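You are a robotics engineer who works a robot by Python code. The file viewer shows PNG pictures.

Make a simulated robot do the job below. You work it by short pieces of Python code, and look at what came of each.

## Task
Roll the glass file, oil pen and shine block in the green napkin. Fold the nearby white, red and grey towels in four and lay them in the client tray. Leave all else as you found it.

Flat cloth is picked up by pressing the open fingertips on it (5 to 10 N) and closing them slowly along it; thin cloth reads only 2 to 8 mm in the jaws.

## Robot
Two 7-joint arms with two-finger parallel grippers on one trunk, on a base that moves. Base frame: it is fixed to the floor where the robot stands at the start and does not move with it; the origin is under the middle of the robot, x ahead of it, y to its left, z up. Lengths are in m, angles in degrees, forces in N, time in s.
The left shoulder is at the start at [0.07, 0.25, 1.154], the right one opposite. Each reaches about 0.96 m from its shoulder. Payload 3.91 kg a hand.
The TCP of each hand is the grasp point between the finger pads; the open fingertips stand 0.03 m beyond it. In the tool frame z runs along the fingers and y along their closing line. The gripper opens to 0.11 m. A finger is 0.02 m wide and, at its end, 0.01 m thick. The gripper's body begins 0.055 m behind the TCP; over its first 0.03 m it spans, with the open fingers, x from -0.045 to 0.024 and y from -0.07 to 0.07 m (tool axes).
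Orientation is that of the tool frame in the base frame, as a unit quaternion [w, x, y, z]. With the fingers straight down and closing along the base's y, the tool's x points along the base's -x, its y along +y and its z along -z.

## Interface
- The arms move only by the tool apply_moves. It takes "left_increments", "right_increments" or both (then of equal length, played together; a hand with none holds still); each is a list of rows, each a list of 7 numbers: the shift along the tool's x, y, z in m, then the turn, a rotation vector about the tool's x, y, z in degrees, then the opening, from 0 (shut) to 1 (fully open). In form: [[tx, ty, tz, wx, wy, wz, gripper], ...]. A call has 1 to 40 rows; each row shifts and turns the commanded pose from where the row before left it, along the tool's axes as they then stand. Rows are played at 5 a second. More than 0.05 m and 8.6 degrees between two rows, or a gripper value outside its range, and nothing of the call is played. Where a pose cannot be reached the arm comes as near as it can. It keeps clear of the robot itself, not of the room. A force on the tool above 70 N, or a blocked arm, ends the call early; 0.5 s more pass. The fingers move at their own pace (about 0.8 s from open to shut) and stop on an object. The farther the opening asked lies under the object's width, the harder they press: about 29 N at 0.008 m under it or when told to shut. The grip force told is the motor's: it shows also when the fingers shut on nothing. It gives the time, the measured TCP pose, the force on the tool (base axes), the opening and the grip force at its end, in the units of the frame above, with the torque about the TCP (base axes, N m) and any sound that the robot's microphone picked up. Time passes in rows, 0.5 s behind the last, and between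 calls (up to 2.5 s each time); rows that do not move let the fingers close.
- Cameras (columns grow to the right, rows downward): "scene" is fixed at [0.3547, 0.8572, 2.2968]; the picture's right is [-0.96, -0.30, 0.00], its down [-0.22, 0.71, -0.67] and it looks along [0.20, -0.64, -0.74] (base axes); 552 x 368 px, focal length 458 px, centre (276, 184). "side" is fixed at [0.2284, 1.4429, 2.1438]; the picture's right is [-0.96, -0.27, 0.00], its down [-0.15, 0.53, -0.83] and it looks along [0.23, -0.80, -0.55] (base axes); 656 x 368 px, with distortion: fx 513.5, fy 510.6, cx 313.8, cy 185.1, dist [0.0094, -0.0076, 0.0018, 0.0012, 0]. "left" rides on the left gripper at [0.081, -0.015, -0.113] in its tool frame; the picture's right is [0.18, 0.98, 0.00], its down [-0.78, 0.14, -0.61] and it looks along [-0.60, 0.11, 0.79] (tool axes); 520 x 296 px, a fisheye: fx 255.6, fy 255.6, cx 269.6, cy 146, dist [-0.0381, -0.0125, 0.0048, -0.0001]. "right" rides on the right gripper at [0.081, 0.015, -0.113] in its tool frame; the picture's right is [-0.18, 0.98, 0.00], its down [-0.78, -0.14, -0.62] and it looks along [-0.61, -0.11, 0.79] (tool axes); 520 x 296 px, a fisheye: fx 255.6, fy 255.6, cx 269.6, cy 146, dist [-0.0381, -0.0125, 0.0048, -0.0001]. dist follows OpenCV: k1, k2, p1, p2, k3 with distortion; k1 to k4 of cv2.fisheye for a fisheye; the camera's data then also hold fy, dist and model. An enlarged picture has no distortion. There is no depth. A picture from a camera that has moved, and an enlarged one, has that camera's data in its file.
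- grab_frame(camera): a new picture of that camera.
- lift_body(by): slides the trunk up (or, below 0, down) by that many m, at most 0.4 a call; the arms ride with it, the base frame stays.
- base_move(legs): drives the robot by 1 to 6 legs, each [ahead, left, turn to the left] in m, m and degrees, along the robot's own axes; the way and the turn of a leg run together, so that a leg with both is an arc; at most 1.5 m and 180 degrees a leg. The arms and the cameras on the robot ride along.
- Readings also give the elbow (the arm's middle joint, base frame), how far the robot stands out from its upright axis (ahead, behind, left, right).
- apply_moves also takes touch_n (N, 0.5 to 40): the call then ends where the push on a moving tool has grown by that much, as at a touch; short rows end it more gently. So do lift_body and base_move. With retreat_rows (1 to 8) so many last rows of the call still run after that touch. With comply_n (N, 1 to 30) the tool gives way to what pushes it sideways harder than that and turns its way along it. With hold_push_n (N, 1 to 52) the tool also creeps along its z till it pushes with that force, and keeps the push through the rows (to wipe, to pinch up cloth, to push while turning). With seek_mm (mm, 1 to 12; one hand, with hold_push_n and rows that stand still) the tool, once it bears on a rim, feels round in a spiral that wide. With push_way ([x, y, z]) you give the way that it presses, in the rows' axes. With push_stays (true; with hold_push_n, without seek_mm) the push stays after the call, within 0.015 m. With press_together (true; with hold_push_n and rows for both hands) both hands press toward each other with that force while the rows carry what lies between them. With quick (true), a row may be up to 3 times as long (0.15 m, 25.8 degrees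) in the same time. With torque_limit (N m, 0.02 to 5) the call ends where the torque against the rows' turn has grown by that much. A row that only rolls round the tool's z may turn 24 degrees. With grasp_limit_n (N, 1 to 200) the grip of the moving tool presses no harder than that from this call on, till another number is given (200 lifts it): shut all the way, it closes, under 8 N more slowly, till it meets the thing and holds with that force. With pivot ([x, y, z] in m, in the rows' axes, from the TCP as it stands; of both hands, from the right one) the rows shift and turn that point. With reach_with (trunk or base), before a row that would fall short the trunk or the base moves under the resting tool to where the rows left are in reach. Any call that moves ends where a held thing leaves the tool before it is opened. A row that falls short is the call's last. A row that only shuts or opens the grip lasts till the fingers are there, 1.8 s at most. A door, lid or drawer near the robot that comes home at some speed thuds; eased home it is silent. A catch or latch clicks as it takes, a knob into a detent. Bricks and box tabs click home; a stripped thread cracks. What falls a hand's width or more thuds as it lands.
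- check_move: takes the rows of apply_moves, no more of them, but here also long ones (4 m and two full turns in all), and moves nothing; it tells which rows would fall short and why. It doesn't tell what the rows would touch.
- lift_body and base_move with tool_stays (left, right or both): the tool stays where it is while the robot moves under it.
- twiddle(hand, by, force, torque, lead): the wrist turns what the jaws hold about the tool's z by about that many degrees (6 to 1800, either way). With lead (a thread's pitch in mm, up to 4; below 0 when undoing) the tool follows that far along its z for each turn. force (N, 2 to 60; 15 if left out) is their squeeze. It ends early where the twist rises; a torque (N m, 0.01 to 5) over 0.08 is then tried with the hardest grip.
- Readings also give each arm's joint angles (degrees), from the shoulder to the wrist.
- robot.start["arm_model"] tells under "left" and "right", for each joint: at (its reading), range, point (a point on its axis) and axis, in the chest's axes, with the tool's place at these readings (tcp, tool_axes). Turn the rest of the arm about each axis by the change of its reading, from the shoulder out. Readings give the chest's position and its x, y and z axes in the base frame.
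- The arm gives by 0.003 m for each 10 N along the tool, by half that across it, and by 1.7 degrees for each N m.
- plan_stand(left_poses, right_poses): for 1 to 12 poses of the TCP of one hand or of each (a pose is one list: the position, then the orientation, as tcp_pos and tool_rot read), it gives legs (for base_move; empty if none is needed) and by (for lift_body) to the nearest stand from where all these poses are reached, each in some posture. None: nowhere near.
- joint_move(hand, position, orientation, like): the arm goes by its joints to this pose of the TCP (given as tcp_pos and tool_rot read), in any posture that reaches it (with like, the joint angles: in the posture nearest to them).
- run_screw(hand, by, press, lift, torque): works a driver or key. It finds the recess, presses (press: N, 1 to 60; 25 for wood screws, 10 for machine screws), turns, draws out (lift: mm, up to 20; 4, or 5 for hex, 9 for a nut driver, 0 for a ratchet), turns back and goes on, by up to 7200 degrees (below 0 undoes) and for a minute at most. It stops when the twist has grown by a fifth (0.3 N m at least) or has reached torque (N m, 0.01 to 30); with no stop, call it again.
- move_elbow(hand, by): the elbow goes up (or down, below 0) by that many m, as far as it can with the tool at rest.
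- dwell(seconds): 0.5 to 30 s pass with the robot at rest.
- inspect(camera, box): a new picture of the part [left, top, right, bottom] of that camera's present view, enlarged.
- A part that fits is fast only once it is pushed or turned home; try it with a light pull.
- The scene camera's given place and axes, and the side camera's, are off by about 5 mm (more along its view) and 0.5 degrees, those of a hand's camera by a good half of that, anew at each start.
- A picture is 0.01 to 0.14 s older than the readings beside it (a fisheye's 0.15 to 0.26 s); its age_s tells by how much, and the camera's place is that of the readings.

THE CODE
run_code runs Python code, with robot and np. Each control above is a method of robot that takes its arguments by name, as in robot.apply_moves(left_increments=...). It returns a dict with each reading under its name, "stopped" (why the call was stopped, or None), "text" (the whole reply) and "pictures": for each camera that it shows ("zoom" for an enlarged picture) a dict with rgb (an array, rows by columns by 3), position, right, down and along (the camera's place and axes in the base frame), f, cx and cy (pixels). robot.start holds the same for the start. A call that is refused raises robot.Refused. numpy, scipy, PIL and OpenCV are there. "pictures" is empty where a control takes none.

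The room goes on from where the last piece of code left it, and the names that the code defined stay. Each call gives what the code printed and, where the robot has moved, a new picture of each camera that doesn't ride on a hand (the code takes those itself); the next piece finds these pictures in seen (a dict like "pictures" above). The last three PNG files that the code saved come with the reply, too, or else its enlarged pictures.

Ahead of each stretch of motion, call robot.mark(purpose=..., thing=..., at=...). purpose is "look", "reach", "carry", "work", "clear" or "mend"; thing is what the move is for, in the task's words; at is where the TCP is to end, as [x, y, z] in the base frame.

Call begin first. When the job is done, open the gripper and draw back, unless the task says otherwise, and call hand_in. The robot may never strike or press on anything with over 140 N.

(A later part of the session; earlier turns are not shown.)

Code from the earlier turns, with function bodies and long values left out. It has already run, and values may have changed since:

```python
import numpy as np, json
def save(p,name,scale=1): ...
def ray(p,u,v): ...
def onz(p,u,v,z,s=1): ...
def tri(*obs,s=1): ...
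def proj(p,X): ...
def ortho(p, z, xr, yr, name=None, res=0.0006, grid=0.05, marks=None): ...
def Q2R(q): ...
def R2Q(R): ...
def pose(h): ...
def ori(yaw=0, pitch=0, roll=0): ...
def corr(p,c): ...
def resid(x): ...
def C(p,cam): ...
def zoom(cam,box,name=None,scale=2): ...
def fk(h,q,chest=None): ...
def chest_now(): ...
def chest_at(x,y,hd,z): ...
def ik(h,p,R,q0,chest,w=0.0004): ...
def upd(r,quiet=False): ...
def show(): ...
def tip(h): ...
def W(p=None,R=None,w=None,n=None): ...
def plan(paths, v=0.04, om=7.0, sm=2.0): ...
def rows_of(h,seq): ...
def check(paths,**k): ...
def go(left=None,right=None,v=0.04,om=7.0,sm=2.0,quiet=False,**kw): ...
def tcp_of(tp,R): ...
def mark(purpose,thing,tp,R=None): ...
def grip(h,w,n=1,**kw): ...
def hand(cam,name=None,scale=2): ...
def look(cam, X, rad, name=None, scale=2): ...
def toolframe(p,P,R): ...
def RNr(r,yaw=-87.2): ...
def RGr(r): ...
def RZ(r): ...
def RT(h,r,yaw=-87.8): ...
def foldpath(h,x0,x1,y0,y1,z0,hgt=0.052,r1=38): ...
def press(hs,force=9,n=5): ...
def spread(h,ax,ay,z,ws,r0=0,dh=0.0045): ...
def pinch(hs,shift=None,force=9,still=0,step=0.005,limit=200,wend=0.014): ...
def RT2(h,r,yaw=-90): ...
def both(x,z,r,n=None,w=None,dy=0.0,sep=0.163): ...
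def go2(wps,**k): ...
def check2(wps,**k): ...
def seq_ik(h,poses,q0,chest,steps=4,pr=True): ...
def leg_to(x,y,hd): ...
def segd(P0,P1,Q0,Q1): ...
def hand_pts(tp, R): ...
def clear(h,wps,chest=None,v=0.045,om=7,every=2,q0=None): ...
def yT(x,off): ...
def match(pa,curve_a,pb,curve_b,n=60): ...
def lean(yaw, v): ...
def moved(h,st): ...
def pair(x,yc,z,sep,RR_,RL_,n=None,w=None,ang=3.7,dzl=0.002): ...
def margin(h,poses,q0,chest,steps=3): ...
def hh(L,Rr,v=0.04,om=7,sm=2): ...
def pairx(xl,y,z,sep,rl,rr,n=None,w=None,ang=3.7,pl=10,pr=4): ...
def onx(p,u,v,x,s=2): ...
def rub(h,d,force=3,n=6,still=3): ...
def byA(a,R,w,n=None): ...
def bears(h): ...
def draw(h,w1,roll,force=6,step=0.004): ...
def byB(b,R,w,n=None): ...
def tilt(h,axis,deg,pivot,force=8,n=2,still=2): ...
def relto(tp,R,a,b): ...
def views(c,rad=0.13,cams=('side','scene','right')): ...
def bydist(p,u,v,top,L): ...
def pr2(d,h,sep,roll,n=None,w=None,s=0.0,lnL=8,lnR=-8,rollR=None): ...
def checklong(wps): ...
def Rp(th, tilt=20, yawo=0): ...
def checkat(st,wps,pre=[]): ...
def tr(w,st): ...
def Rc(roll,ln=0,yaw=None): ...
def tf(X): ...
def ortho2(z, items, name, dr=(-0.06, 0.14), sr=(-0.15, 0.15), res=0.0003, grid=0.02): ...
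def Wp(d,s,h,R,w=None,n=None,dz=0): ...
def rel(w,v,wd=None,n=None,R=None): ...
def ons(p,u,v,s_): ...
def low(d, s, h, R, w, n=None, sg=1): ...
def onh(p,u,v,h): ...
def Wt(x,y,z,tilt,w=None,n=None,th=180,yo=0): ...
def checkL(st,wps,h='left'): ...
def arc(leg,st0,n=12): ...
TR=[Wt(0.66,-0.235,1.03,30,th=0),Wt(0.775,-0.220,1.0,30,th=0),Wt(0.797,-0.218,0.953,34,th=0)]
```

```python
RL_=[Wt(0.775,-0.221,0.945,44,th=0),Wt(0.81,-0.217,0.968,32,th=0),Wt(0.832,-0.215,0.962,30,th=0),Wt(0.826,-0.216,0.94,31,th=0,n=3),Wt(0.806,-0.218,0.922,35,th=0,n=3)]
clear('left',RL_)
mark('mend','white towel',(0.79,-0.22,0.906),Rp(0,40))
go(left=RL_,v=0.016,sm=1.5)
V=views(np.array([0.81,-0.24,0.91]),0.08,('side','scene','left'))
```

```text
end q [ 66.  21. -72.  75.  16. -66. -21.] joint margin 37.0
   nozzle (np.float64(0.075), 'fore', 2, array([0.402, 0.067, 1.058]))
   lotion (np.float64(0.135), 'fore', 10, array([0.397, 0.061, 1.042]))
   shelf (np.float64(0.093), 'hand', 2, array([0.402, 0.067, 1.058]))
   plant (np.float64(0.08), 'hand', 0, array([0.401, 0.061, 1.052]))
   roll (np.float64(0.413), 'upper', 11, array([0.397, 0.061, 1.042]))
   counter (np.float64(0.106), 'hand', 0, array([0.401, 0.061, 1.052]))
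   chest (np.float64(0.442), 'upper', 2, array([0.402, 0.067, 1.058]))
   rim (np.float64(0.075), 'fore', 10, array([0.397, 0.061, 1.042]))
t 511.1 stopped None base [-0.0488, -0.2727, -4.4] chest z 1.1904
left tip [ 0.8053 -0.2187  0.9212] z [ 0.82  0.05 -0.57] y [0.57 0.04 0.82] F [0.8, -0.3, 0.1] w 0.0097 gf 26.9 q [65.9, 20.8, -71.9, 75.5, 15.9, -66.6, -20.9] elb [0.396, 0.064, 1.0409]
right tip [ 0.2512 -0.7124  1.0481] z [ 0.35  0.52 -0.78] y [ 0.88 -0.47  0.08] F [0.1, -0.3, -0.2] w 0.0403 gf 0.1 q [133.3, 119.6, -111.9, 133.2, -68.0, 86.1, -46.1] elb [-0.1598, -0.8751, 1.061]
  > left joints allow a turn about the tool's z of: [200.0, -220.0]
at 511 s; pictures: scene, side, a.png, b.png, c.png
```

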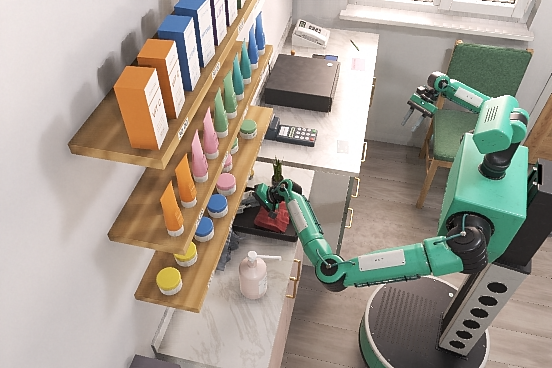

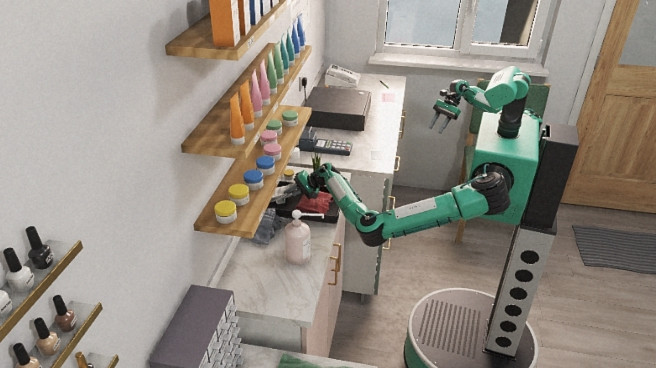

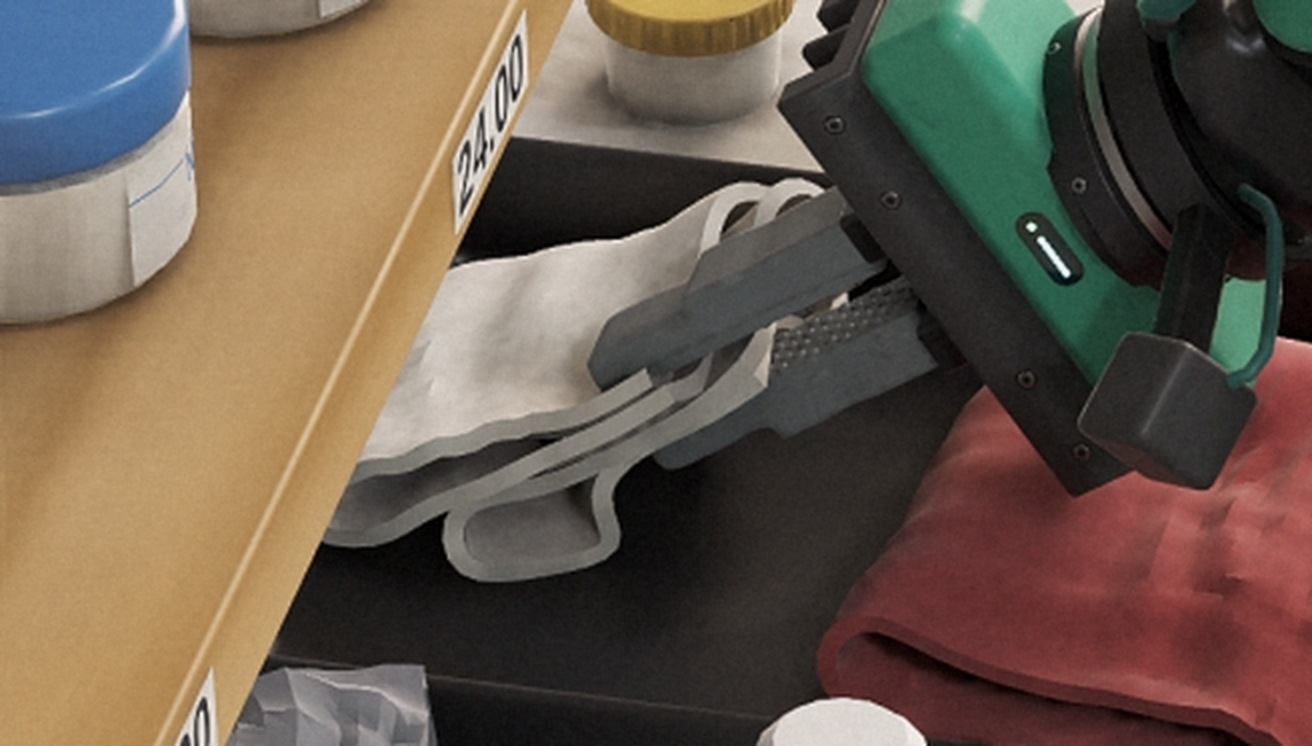

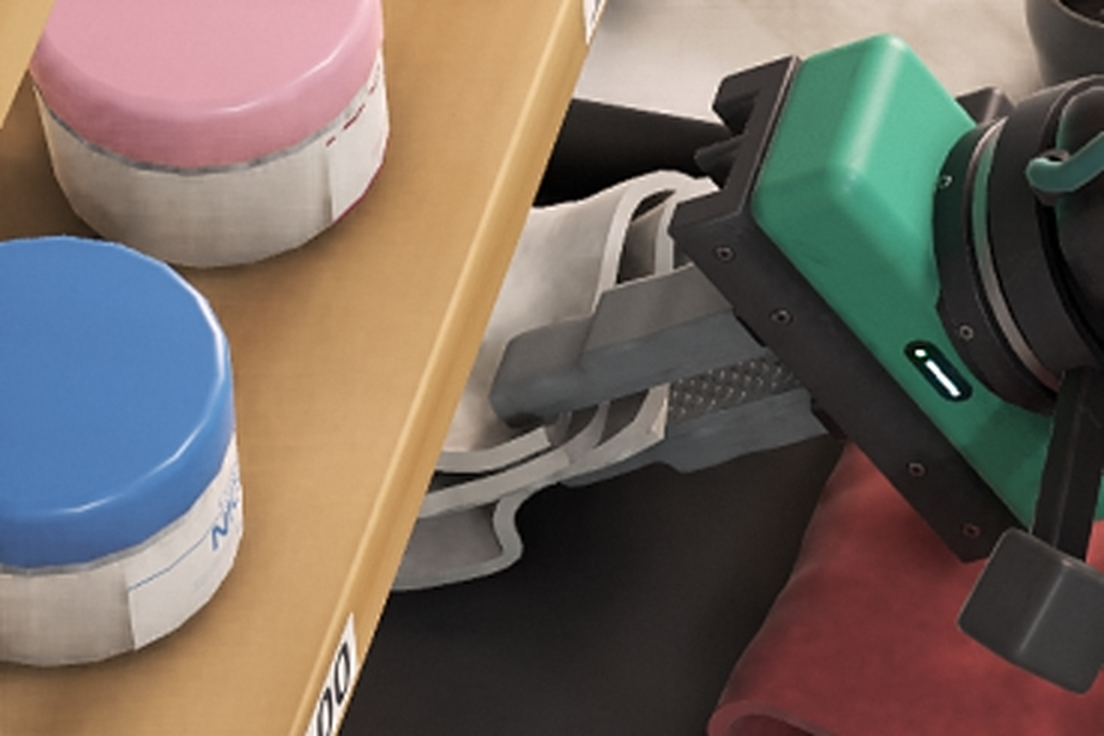

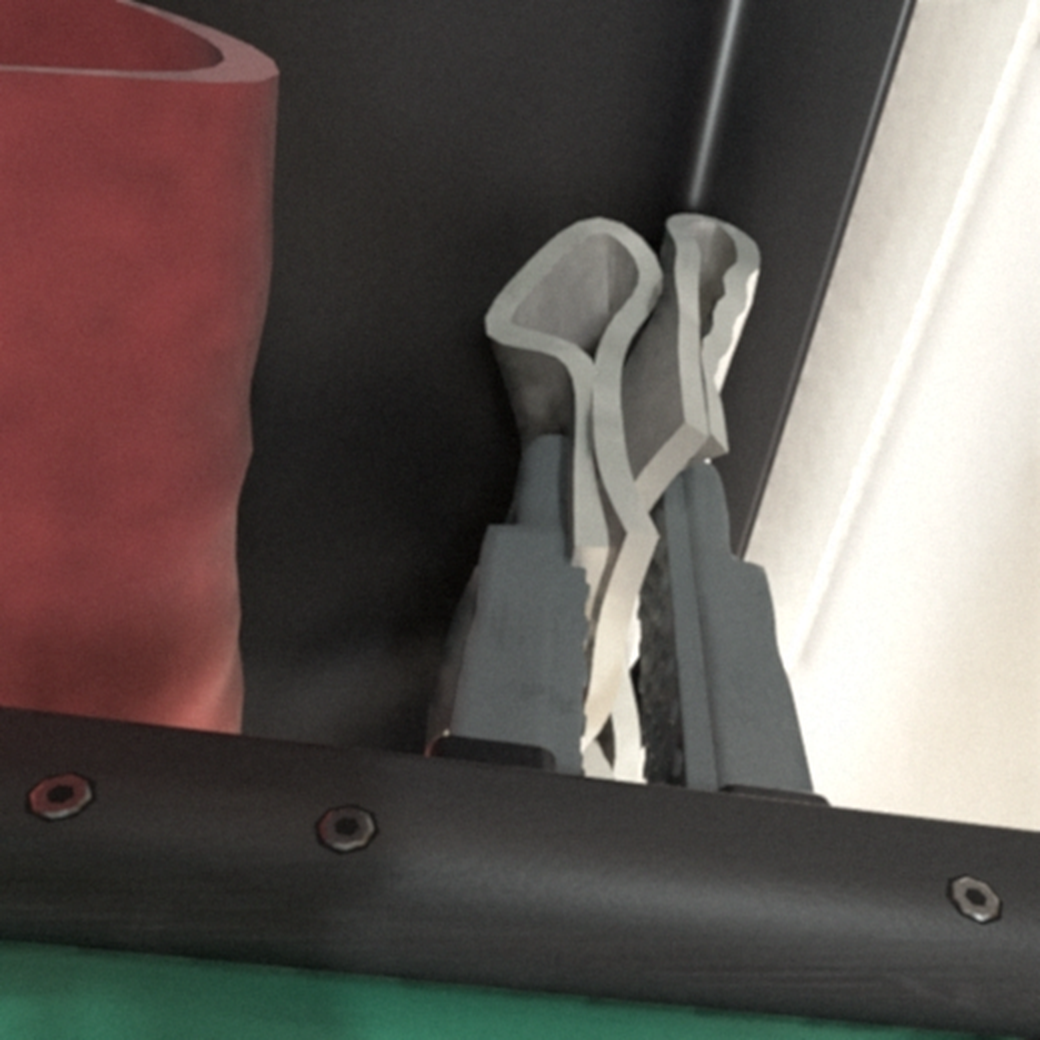

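```python
go(left=[Wt(0.789,-0.219,0.919,36,th=0,n=3),Wt(0.779,-0.220,0.909,40,th=0,n=3)],sm=1.5)
V=views(np.array([0.80,-0.24,0.91]),0.08,('side','scene','left'))
```

```text
t 513.0 stopped None base [-0.0488, -0.2727, -4.4] chest z 1.1904
left tip [ 0.7795 -0.2197  0.9099] z [ 0.76  0.05 -0.64] y [0.64 0.04 0.76] F [0.8, 0.2, 0.3] w 0.0099 gf 26.8 q [65.1, 21.8, -71.2, 78.9, 20.4, -70.9, -22.4] elb [0.393, 0.071, 1.037]
right tip [ 0.2512 -0.7124  1.0481] z [ 0.35  0.51 -0.78] y [ 0.88 -0.47  0.08] F [0.1, -0.4, -0.3] w 0.0403 gf 0.1 q [133.3, 119.6, -111.9, 133.2, -68.0, 86.0, -46.1] elb [-0.1598, -0.8751, 1.061]
  > left joints allow a turn about the tool's z of: [190.0, -220.0]
at 513 s; pictures: scene, side, a.png, b.png, c.png
```

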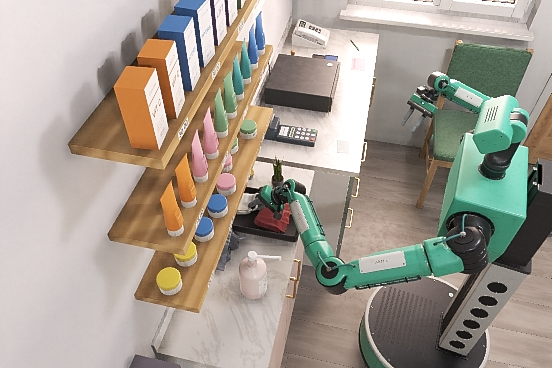

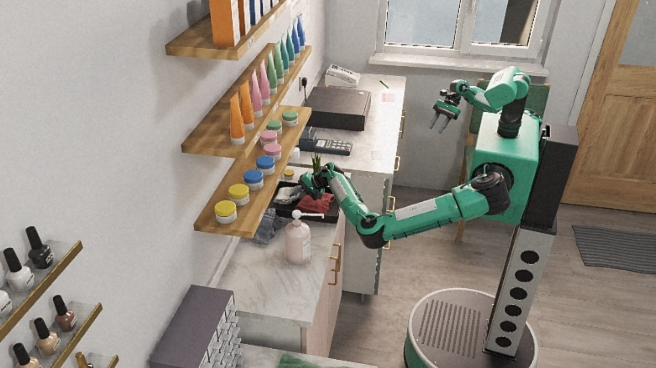

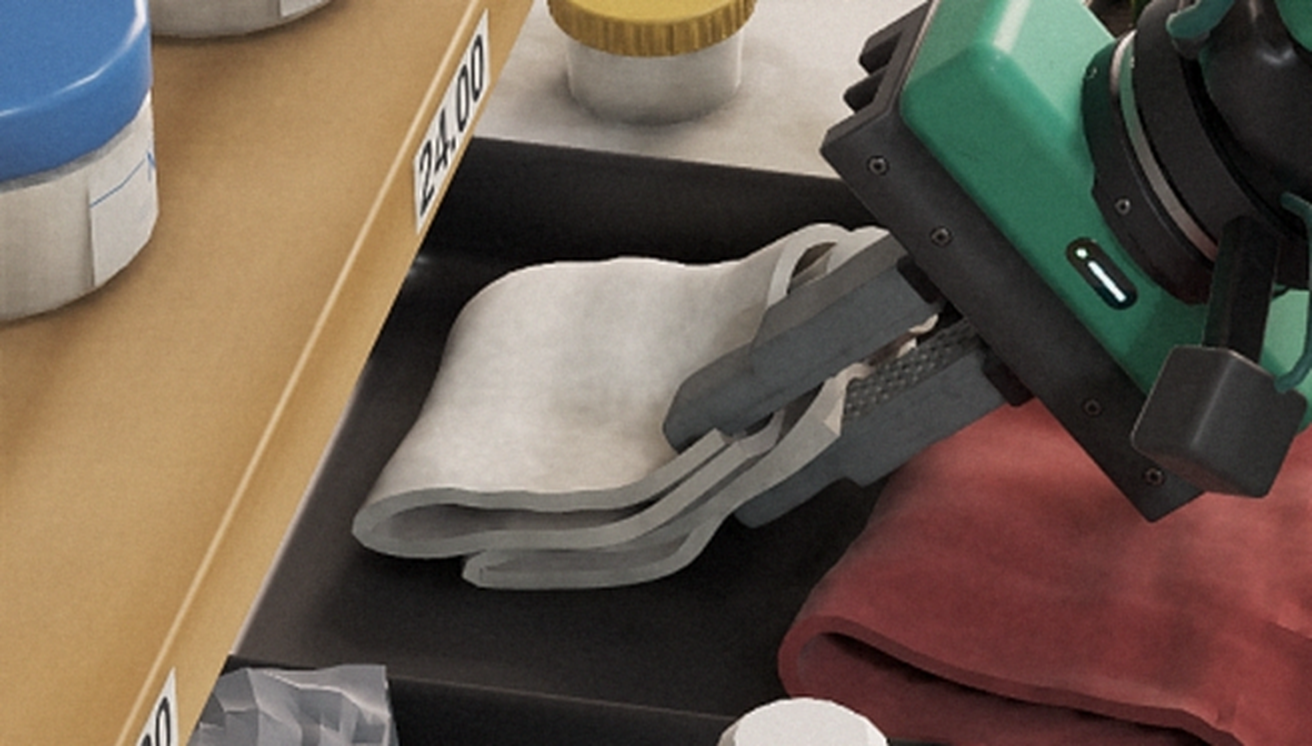

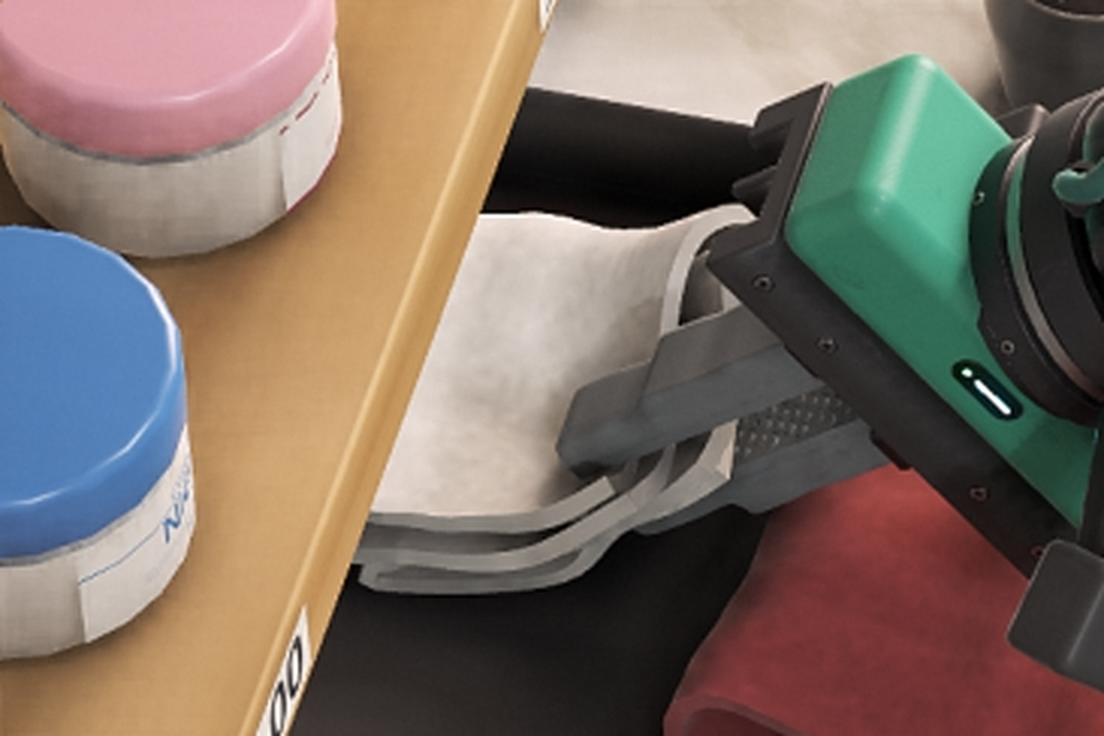

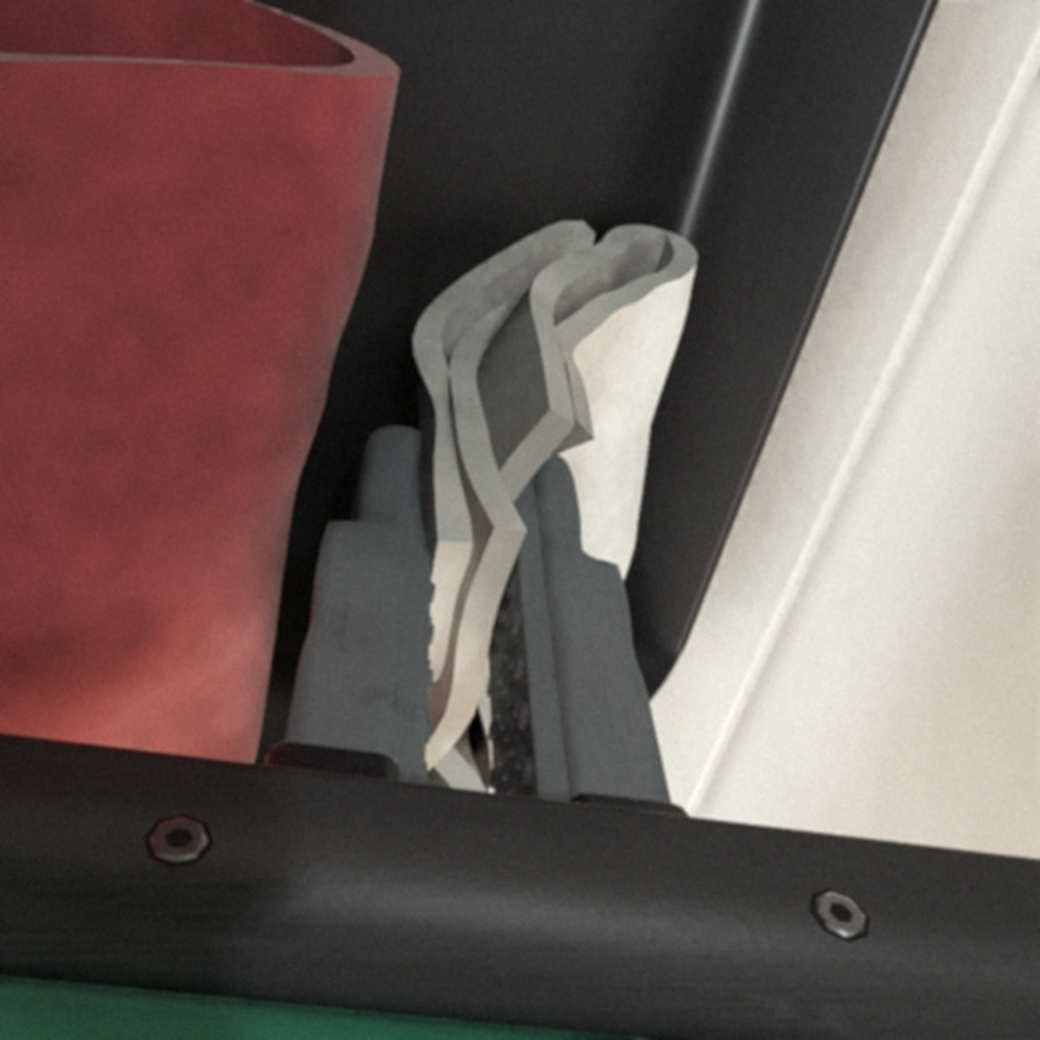

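```python
lo_pt=tip('left')-pose('left')[1].apply([0,0.005,0])
def lowp(p,R,w,n=None): return W(np.array(p)+R.apply([0,w/2,0]),R,w,n)
Ro=Rp(0,46)
mark('clear','white towel',(0.73,-0.165,0.98),Rp(0,50))
go(left=[lowp(lo_pt+[0,0,-0.003],Ro,0.03,3),lowp(lo_pt+[-0.004,0.047,-0.003],Ro,0.03,5),W((0.765,-0.168,0.945),Rp(0,48),0.034,2),W((0.725,-0.168,0.985),Rp(0,50),0.04,2)],sm=1.5)
V=views(np.array([0.78,-0.24,0.90]),0.09,('side','scene','left'))
```

```text
t 516.2 stopped None base [-0.0488, -0.2727, -4.4] chest z 1.1902
left tip [ 0.7251 -0.1676  0.9843] z [ 0.64  0.04 -0.77] y [0.77 0.05 0.64] F [1.0, -0.1, 0.1] w 0.039 gf 0.1 q [69.6, 30.8, -65.9, 92.1, 37.2, -84.3, -28.5] elb [0.386, 0.1301, 1.0749]
right tip [ 0.2513 -0.7124  1.048 ] z [ 0.35  0.52 -0.78] y [ 0.88 -0.47  0.08] F [0.2, -0.4, -0.1] w 0.0403 gf 0.1 q [133.3, 119.5, -111.9, 133.1, -68.0, 86.1, -46.2] elb [-0.1598, -0.8751, 1.061]
  > left joints allow a turn about the tool's z of: [160.0, -250.0]
at 516 s; pictures: scene, side, a.png, b.png, c.png
```

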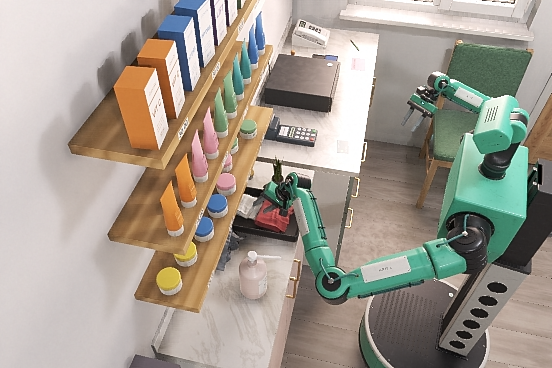

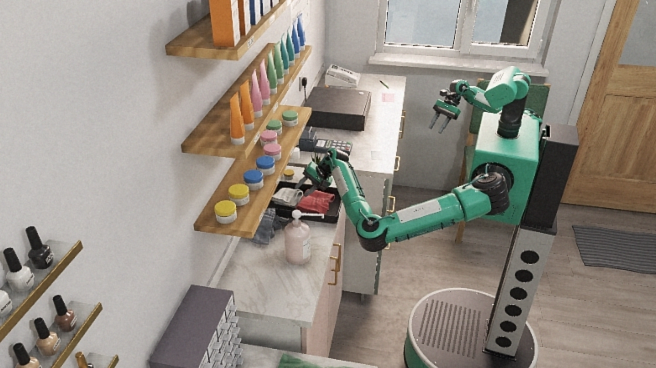

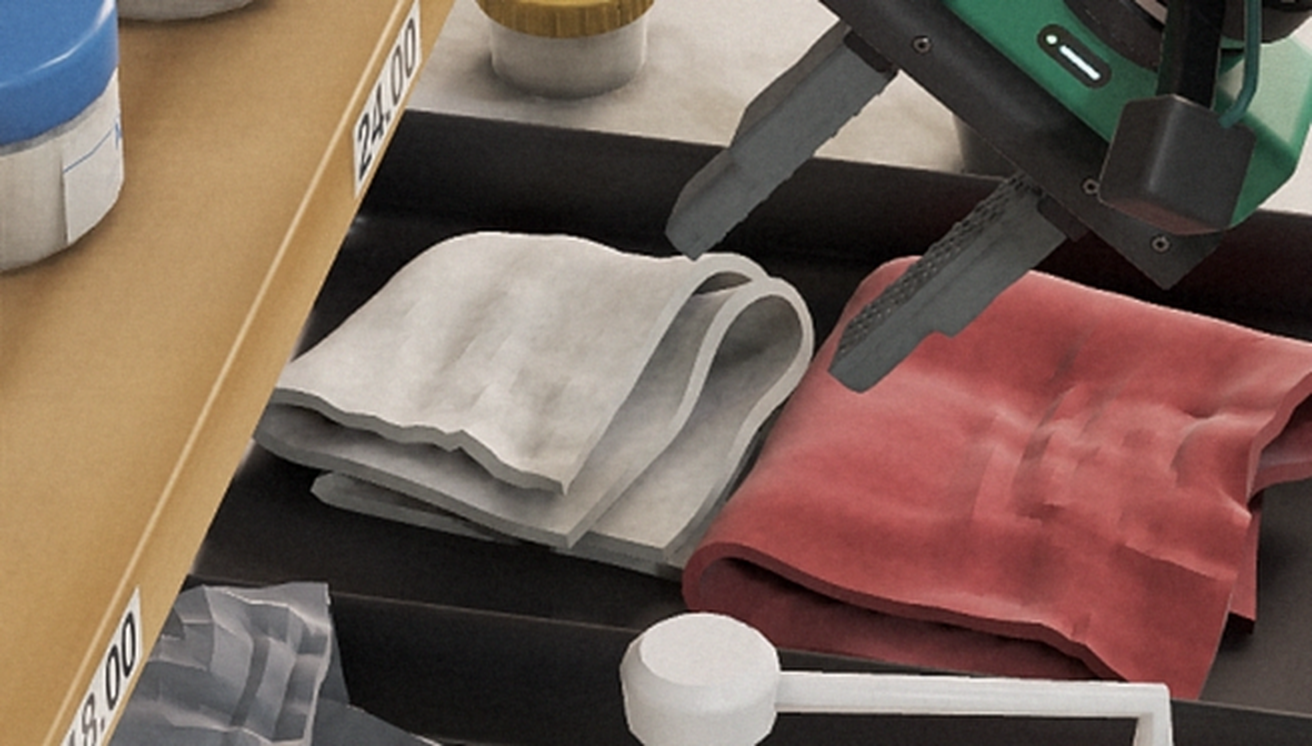

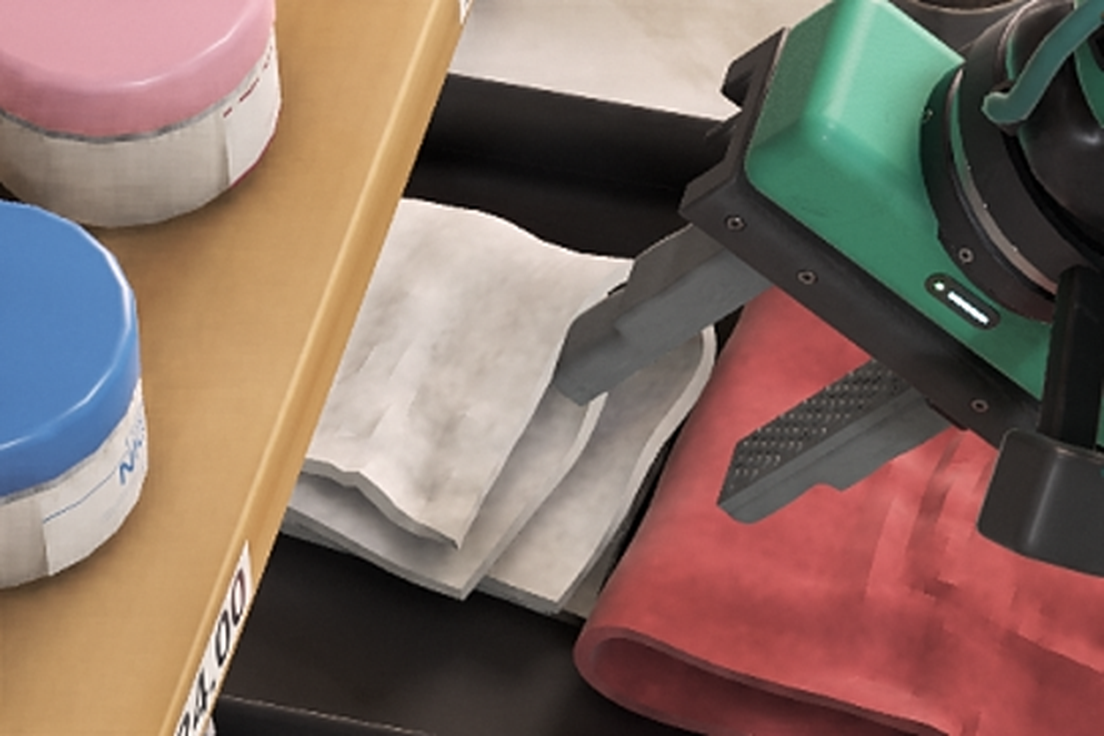

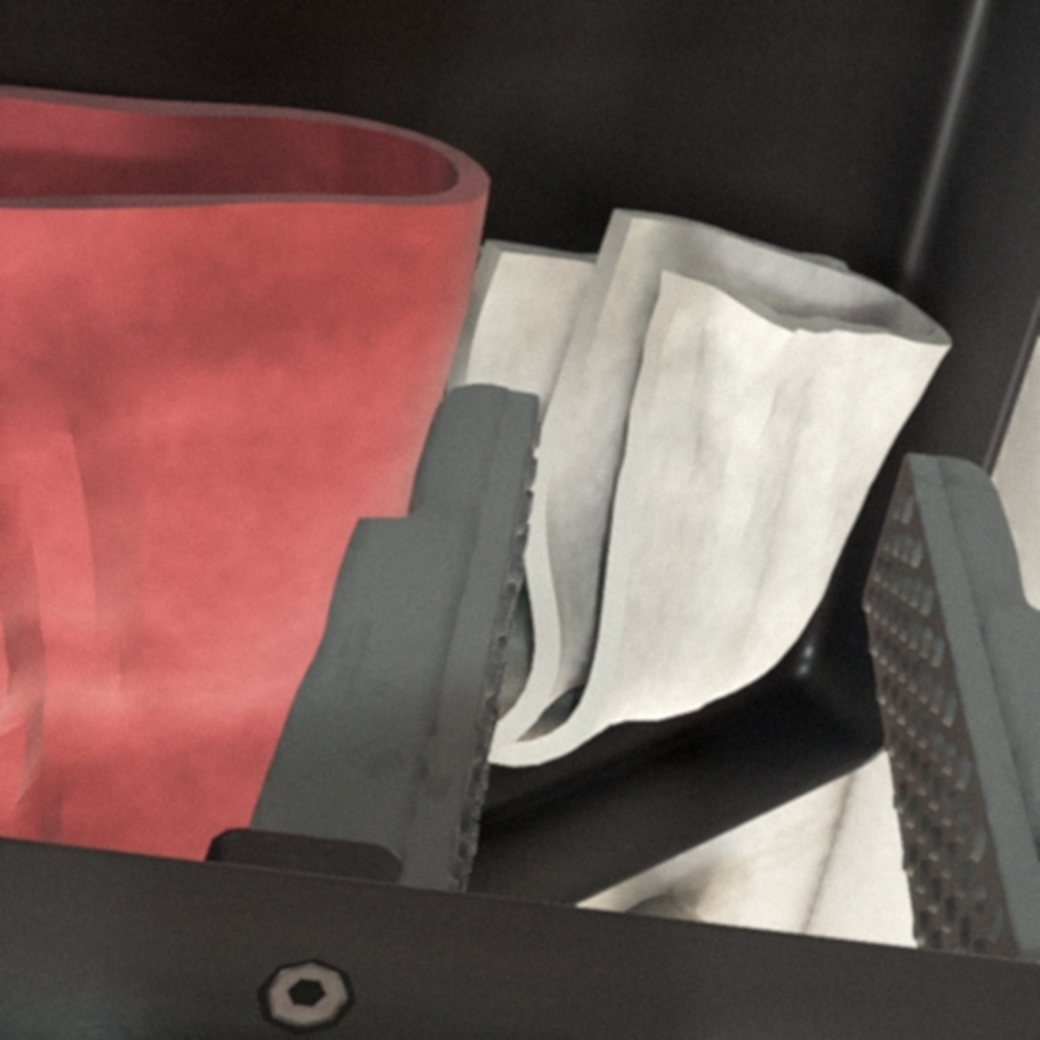

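```python
names=[k for k,v in list(globals().items()) if callable(v) and getattr(v,'__module__',None) in (None,'__main__','builtins') or (callable(v) and hasattr(v,'__code__') and not k.startswith('_'))]
V=views(np.array([0.74,-0.15,0.90]),0.22,('side','scene','left'))
```

```text
at 516 s; pictures: a.png, b.png, c.png
```

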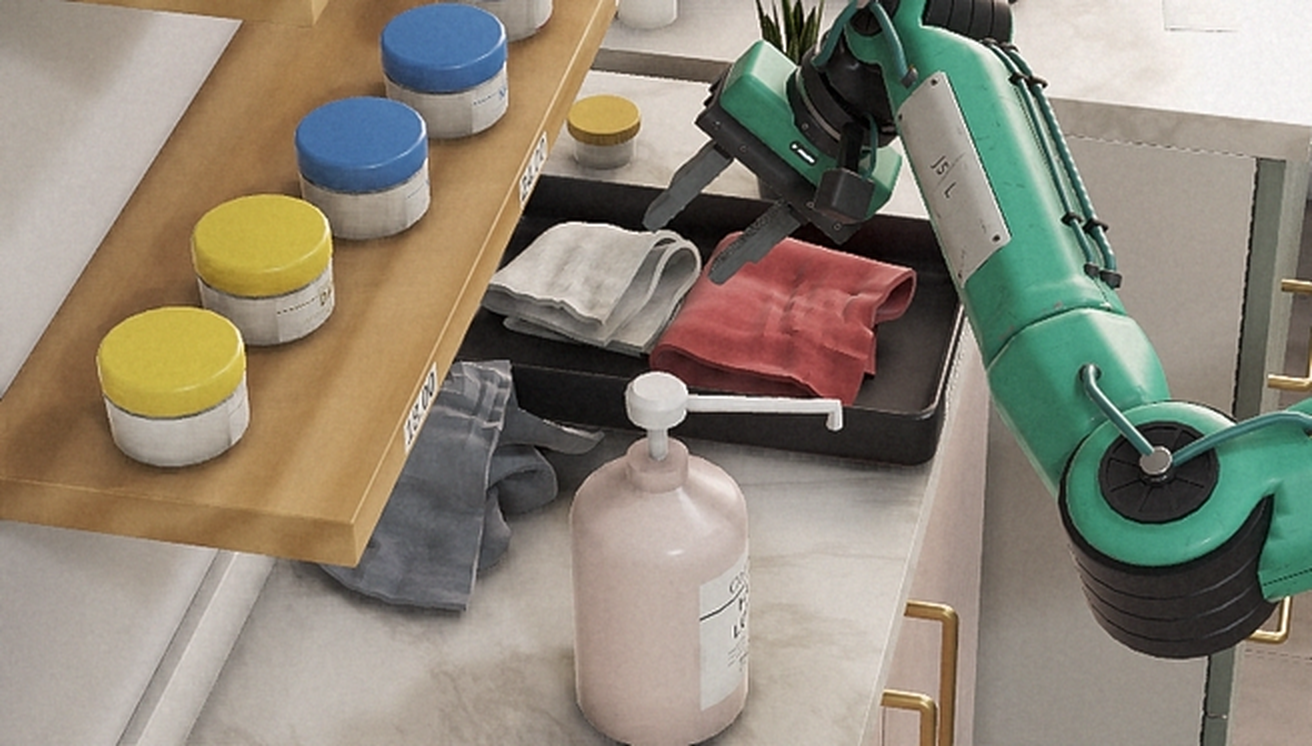

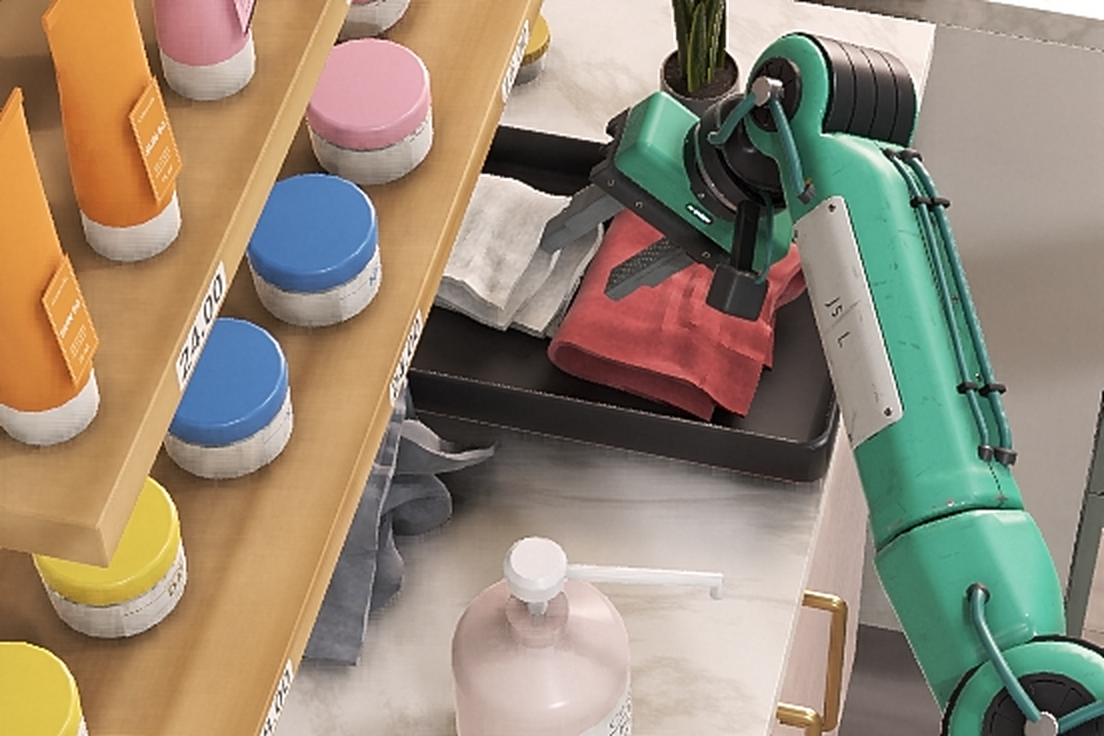

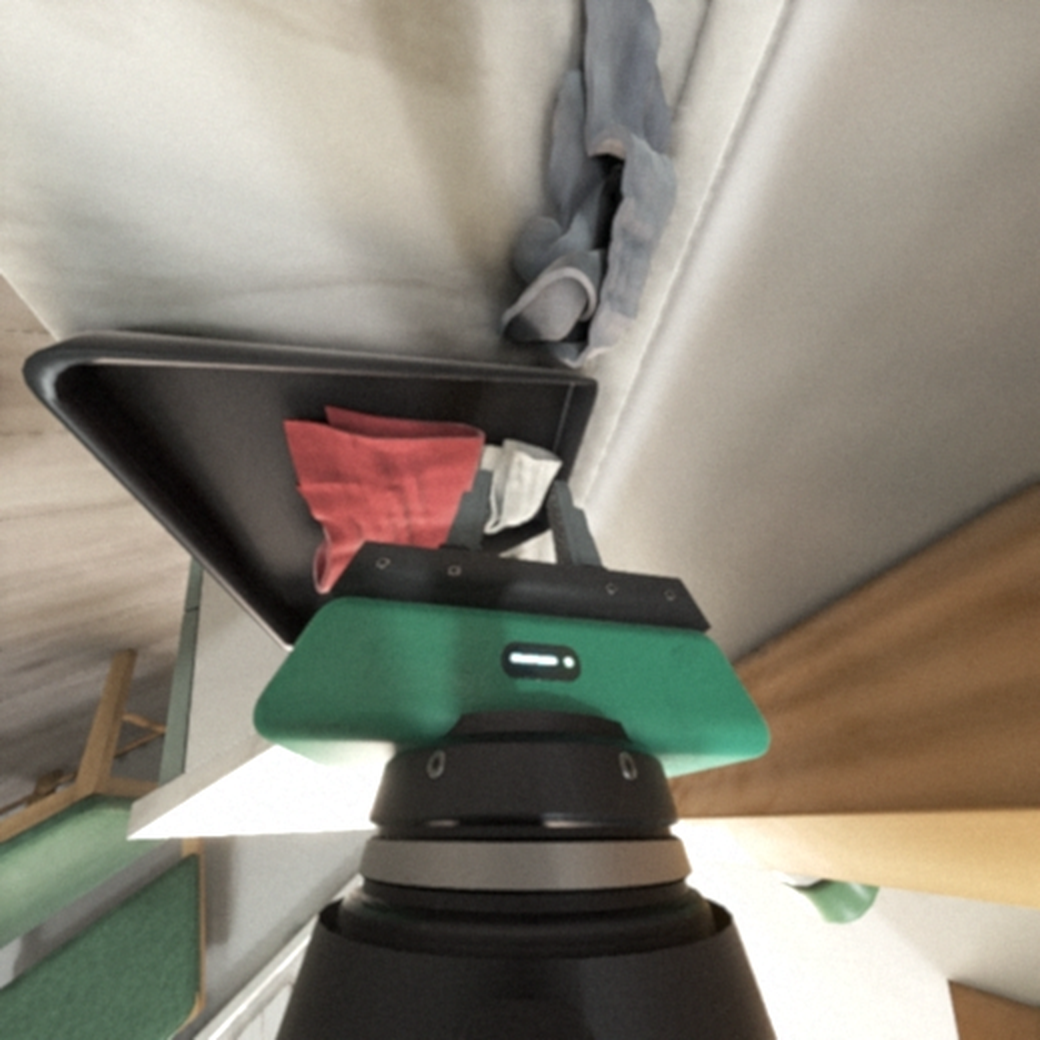

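```python
V=views(np.array([0.635,-0.18,0.895]),0.075,('side','scene','left'))
```

```text
at 516 s; pictures: a.png, b.png, c.png
```

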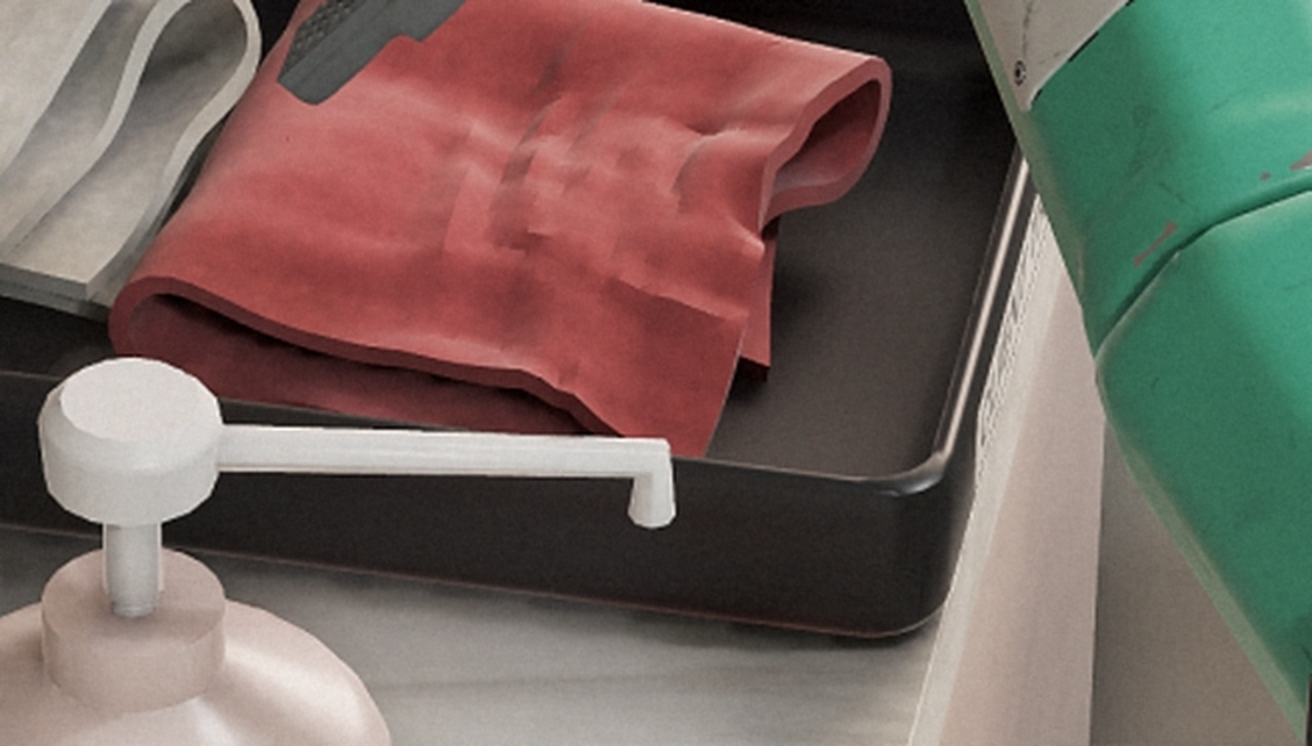

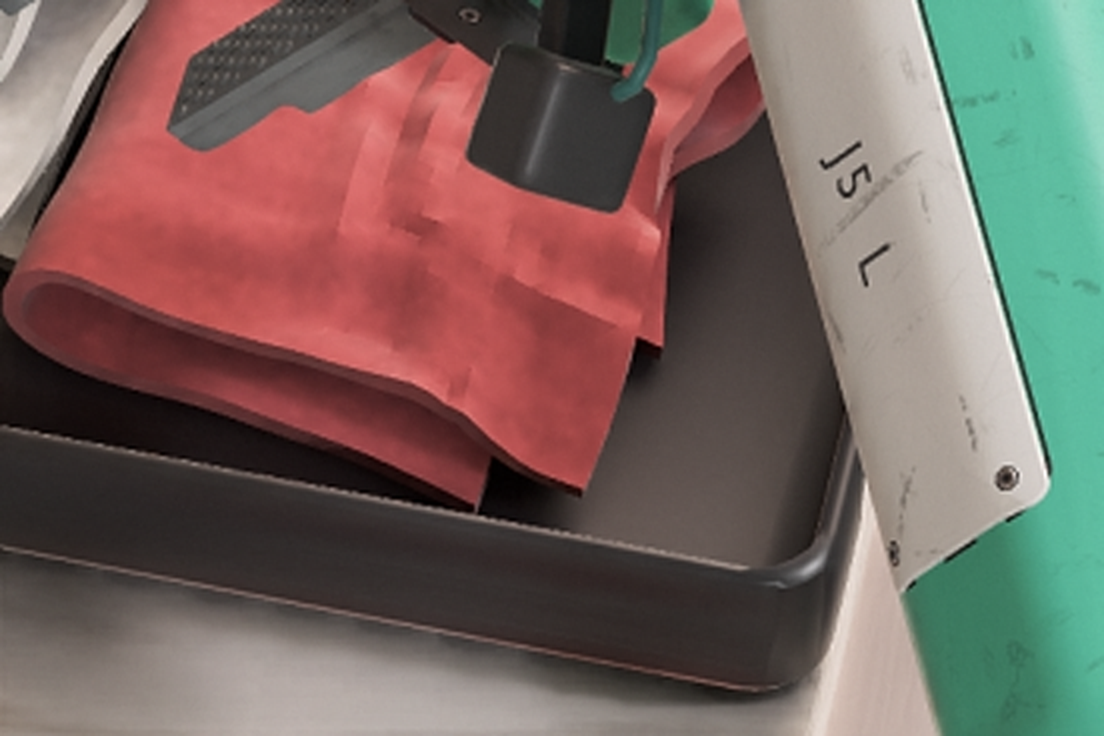

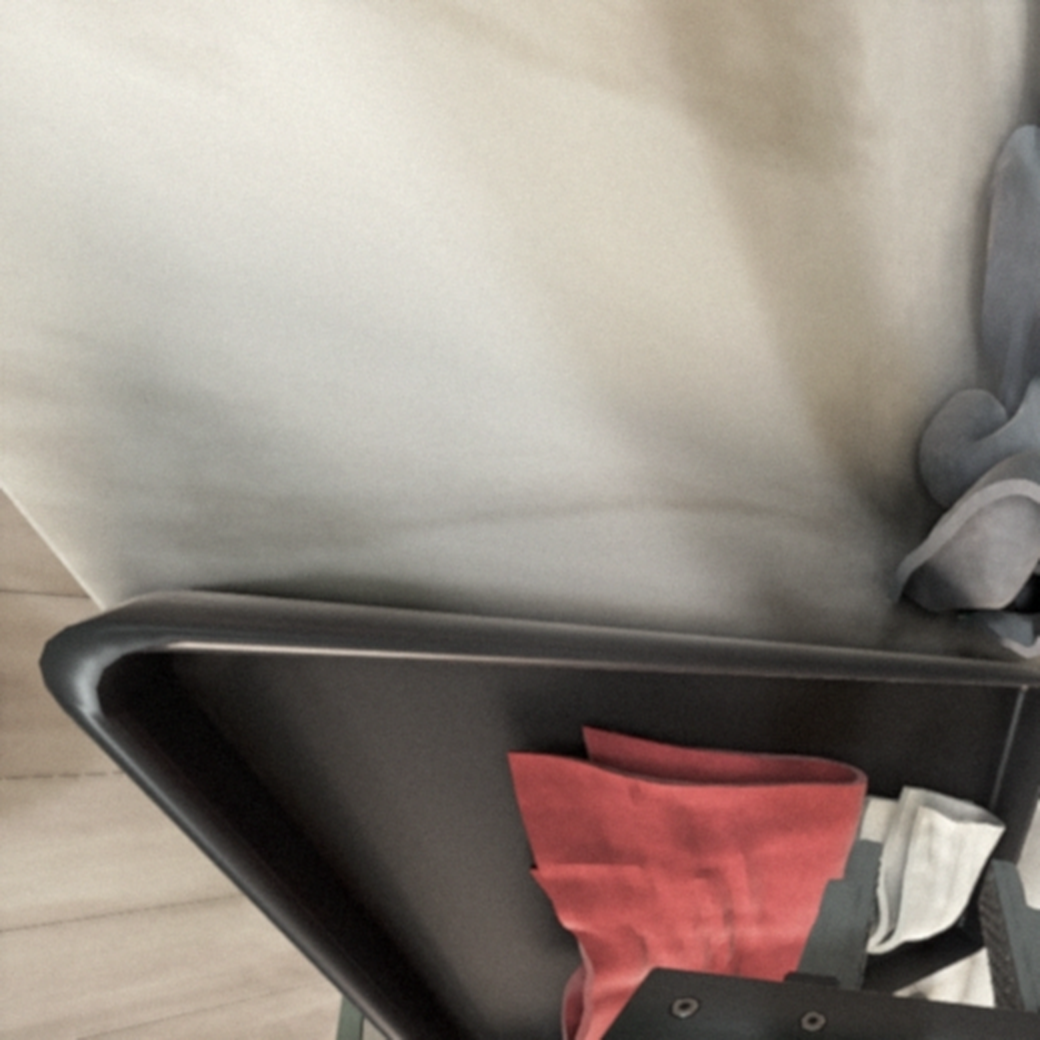

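```python
np.set_printoptions(precision=4,suppress=True)
print('Xt',tri((V['scene'],583,489),(V['left'],510,753),s=2))
print('Xb',tri((V['scene'],476,506),(V['left'],583,727),s=2))
print('Yt',tri((V['scene'],637,334),(V['left'],531,870),(V['side'],745,319),s=2))
print('Yb',tri((V['scene'],661,348),(V['side'],769,367),s=2))
print('loop top',tri((V['side'],880,58),(V['scene'],770,35),s=2))
print('edge pt',tri((V['scene'],452,405),(V['left'],650,786),(V['side'],570,385),s=2))
print('far fold',tri((V['scene'],4,300),(V['left'],866,777),(V['side'],110,318),s=2))
```

```text
Xt (array([ 0.6208, -0.1555,  0.8966]), [0.0033, 0.0033])
Xb (array([ 0.6419, -0.1502,  0.8878]), [0.0029, 0.0029])
Yt (array([ 0.6188, -0.185 ,  0.9131]), [0.0032, 0.0061, 0.0029])
Yb (array([ 0.6192, -0.1964,  0.8915]), [0.0001, 0.0001])
loop top (array([ 0.6104, -0.2467,  0.9368]), [0.0012, 0.0012])
edge pt (array([ 0.6539, -0.1659,  0.9005]), [0.0022, 0.0011, 0.0012])
far fold (array([ 0.7503, -0.1643,  0.8999]), [0.0016, 0.0012, 0.0003])
at 516 s; pictures: none, as the robot has not moved
```

```python
V=views(np.array([0.79,-0.215,0.90]),0.075,('side','scene'))
V['left']=look('left',np.array([0.79,-0.215,0.90]),0.055,'c.png',2)
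```

```text
at 516 s; pictures: a.png, b.png, c.png
```

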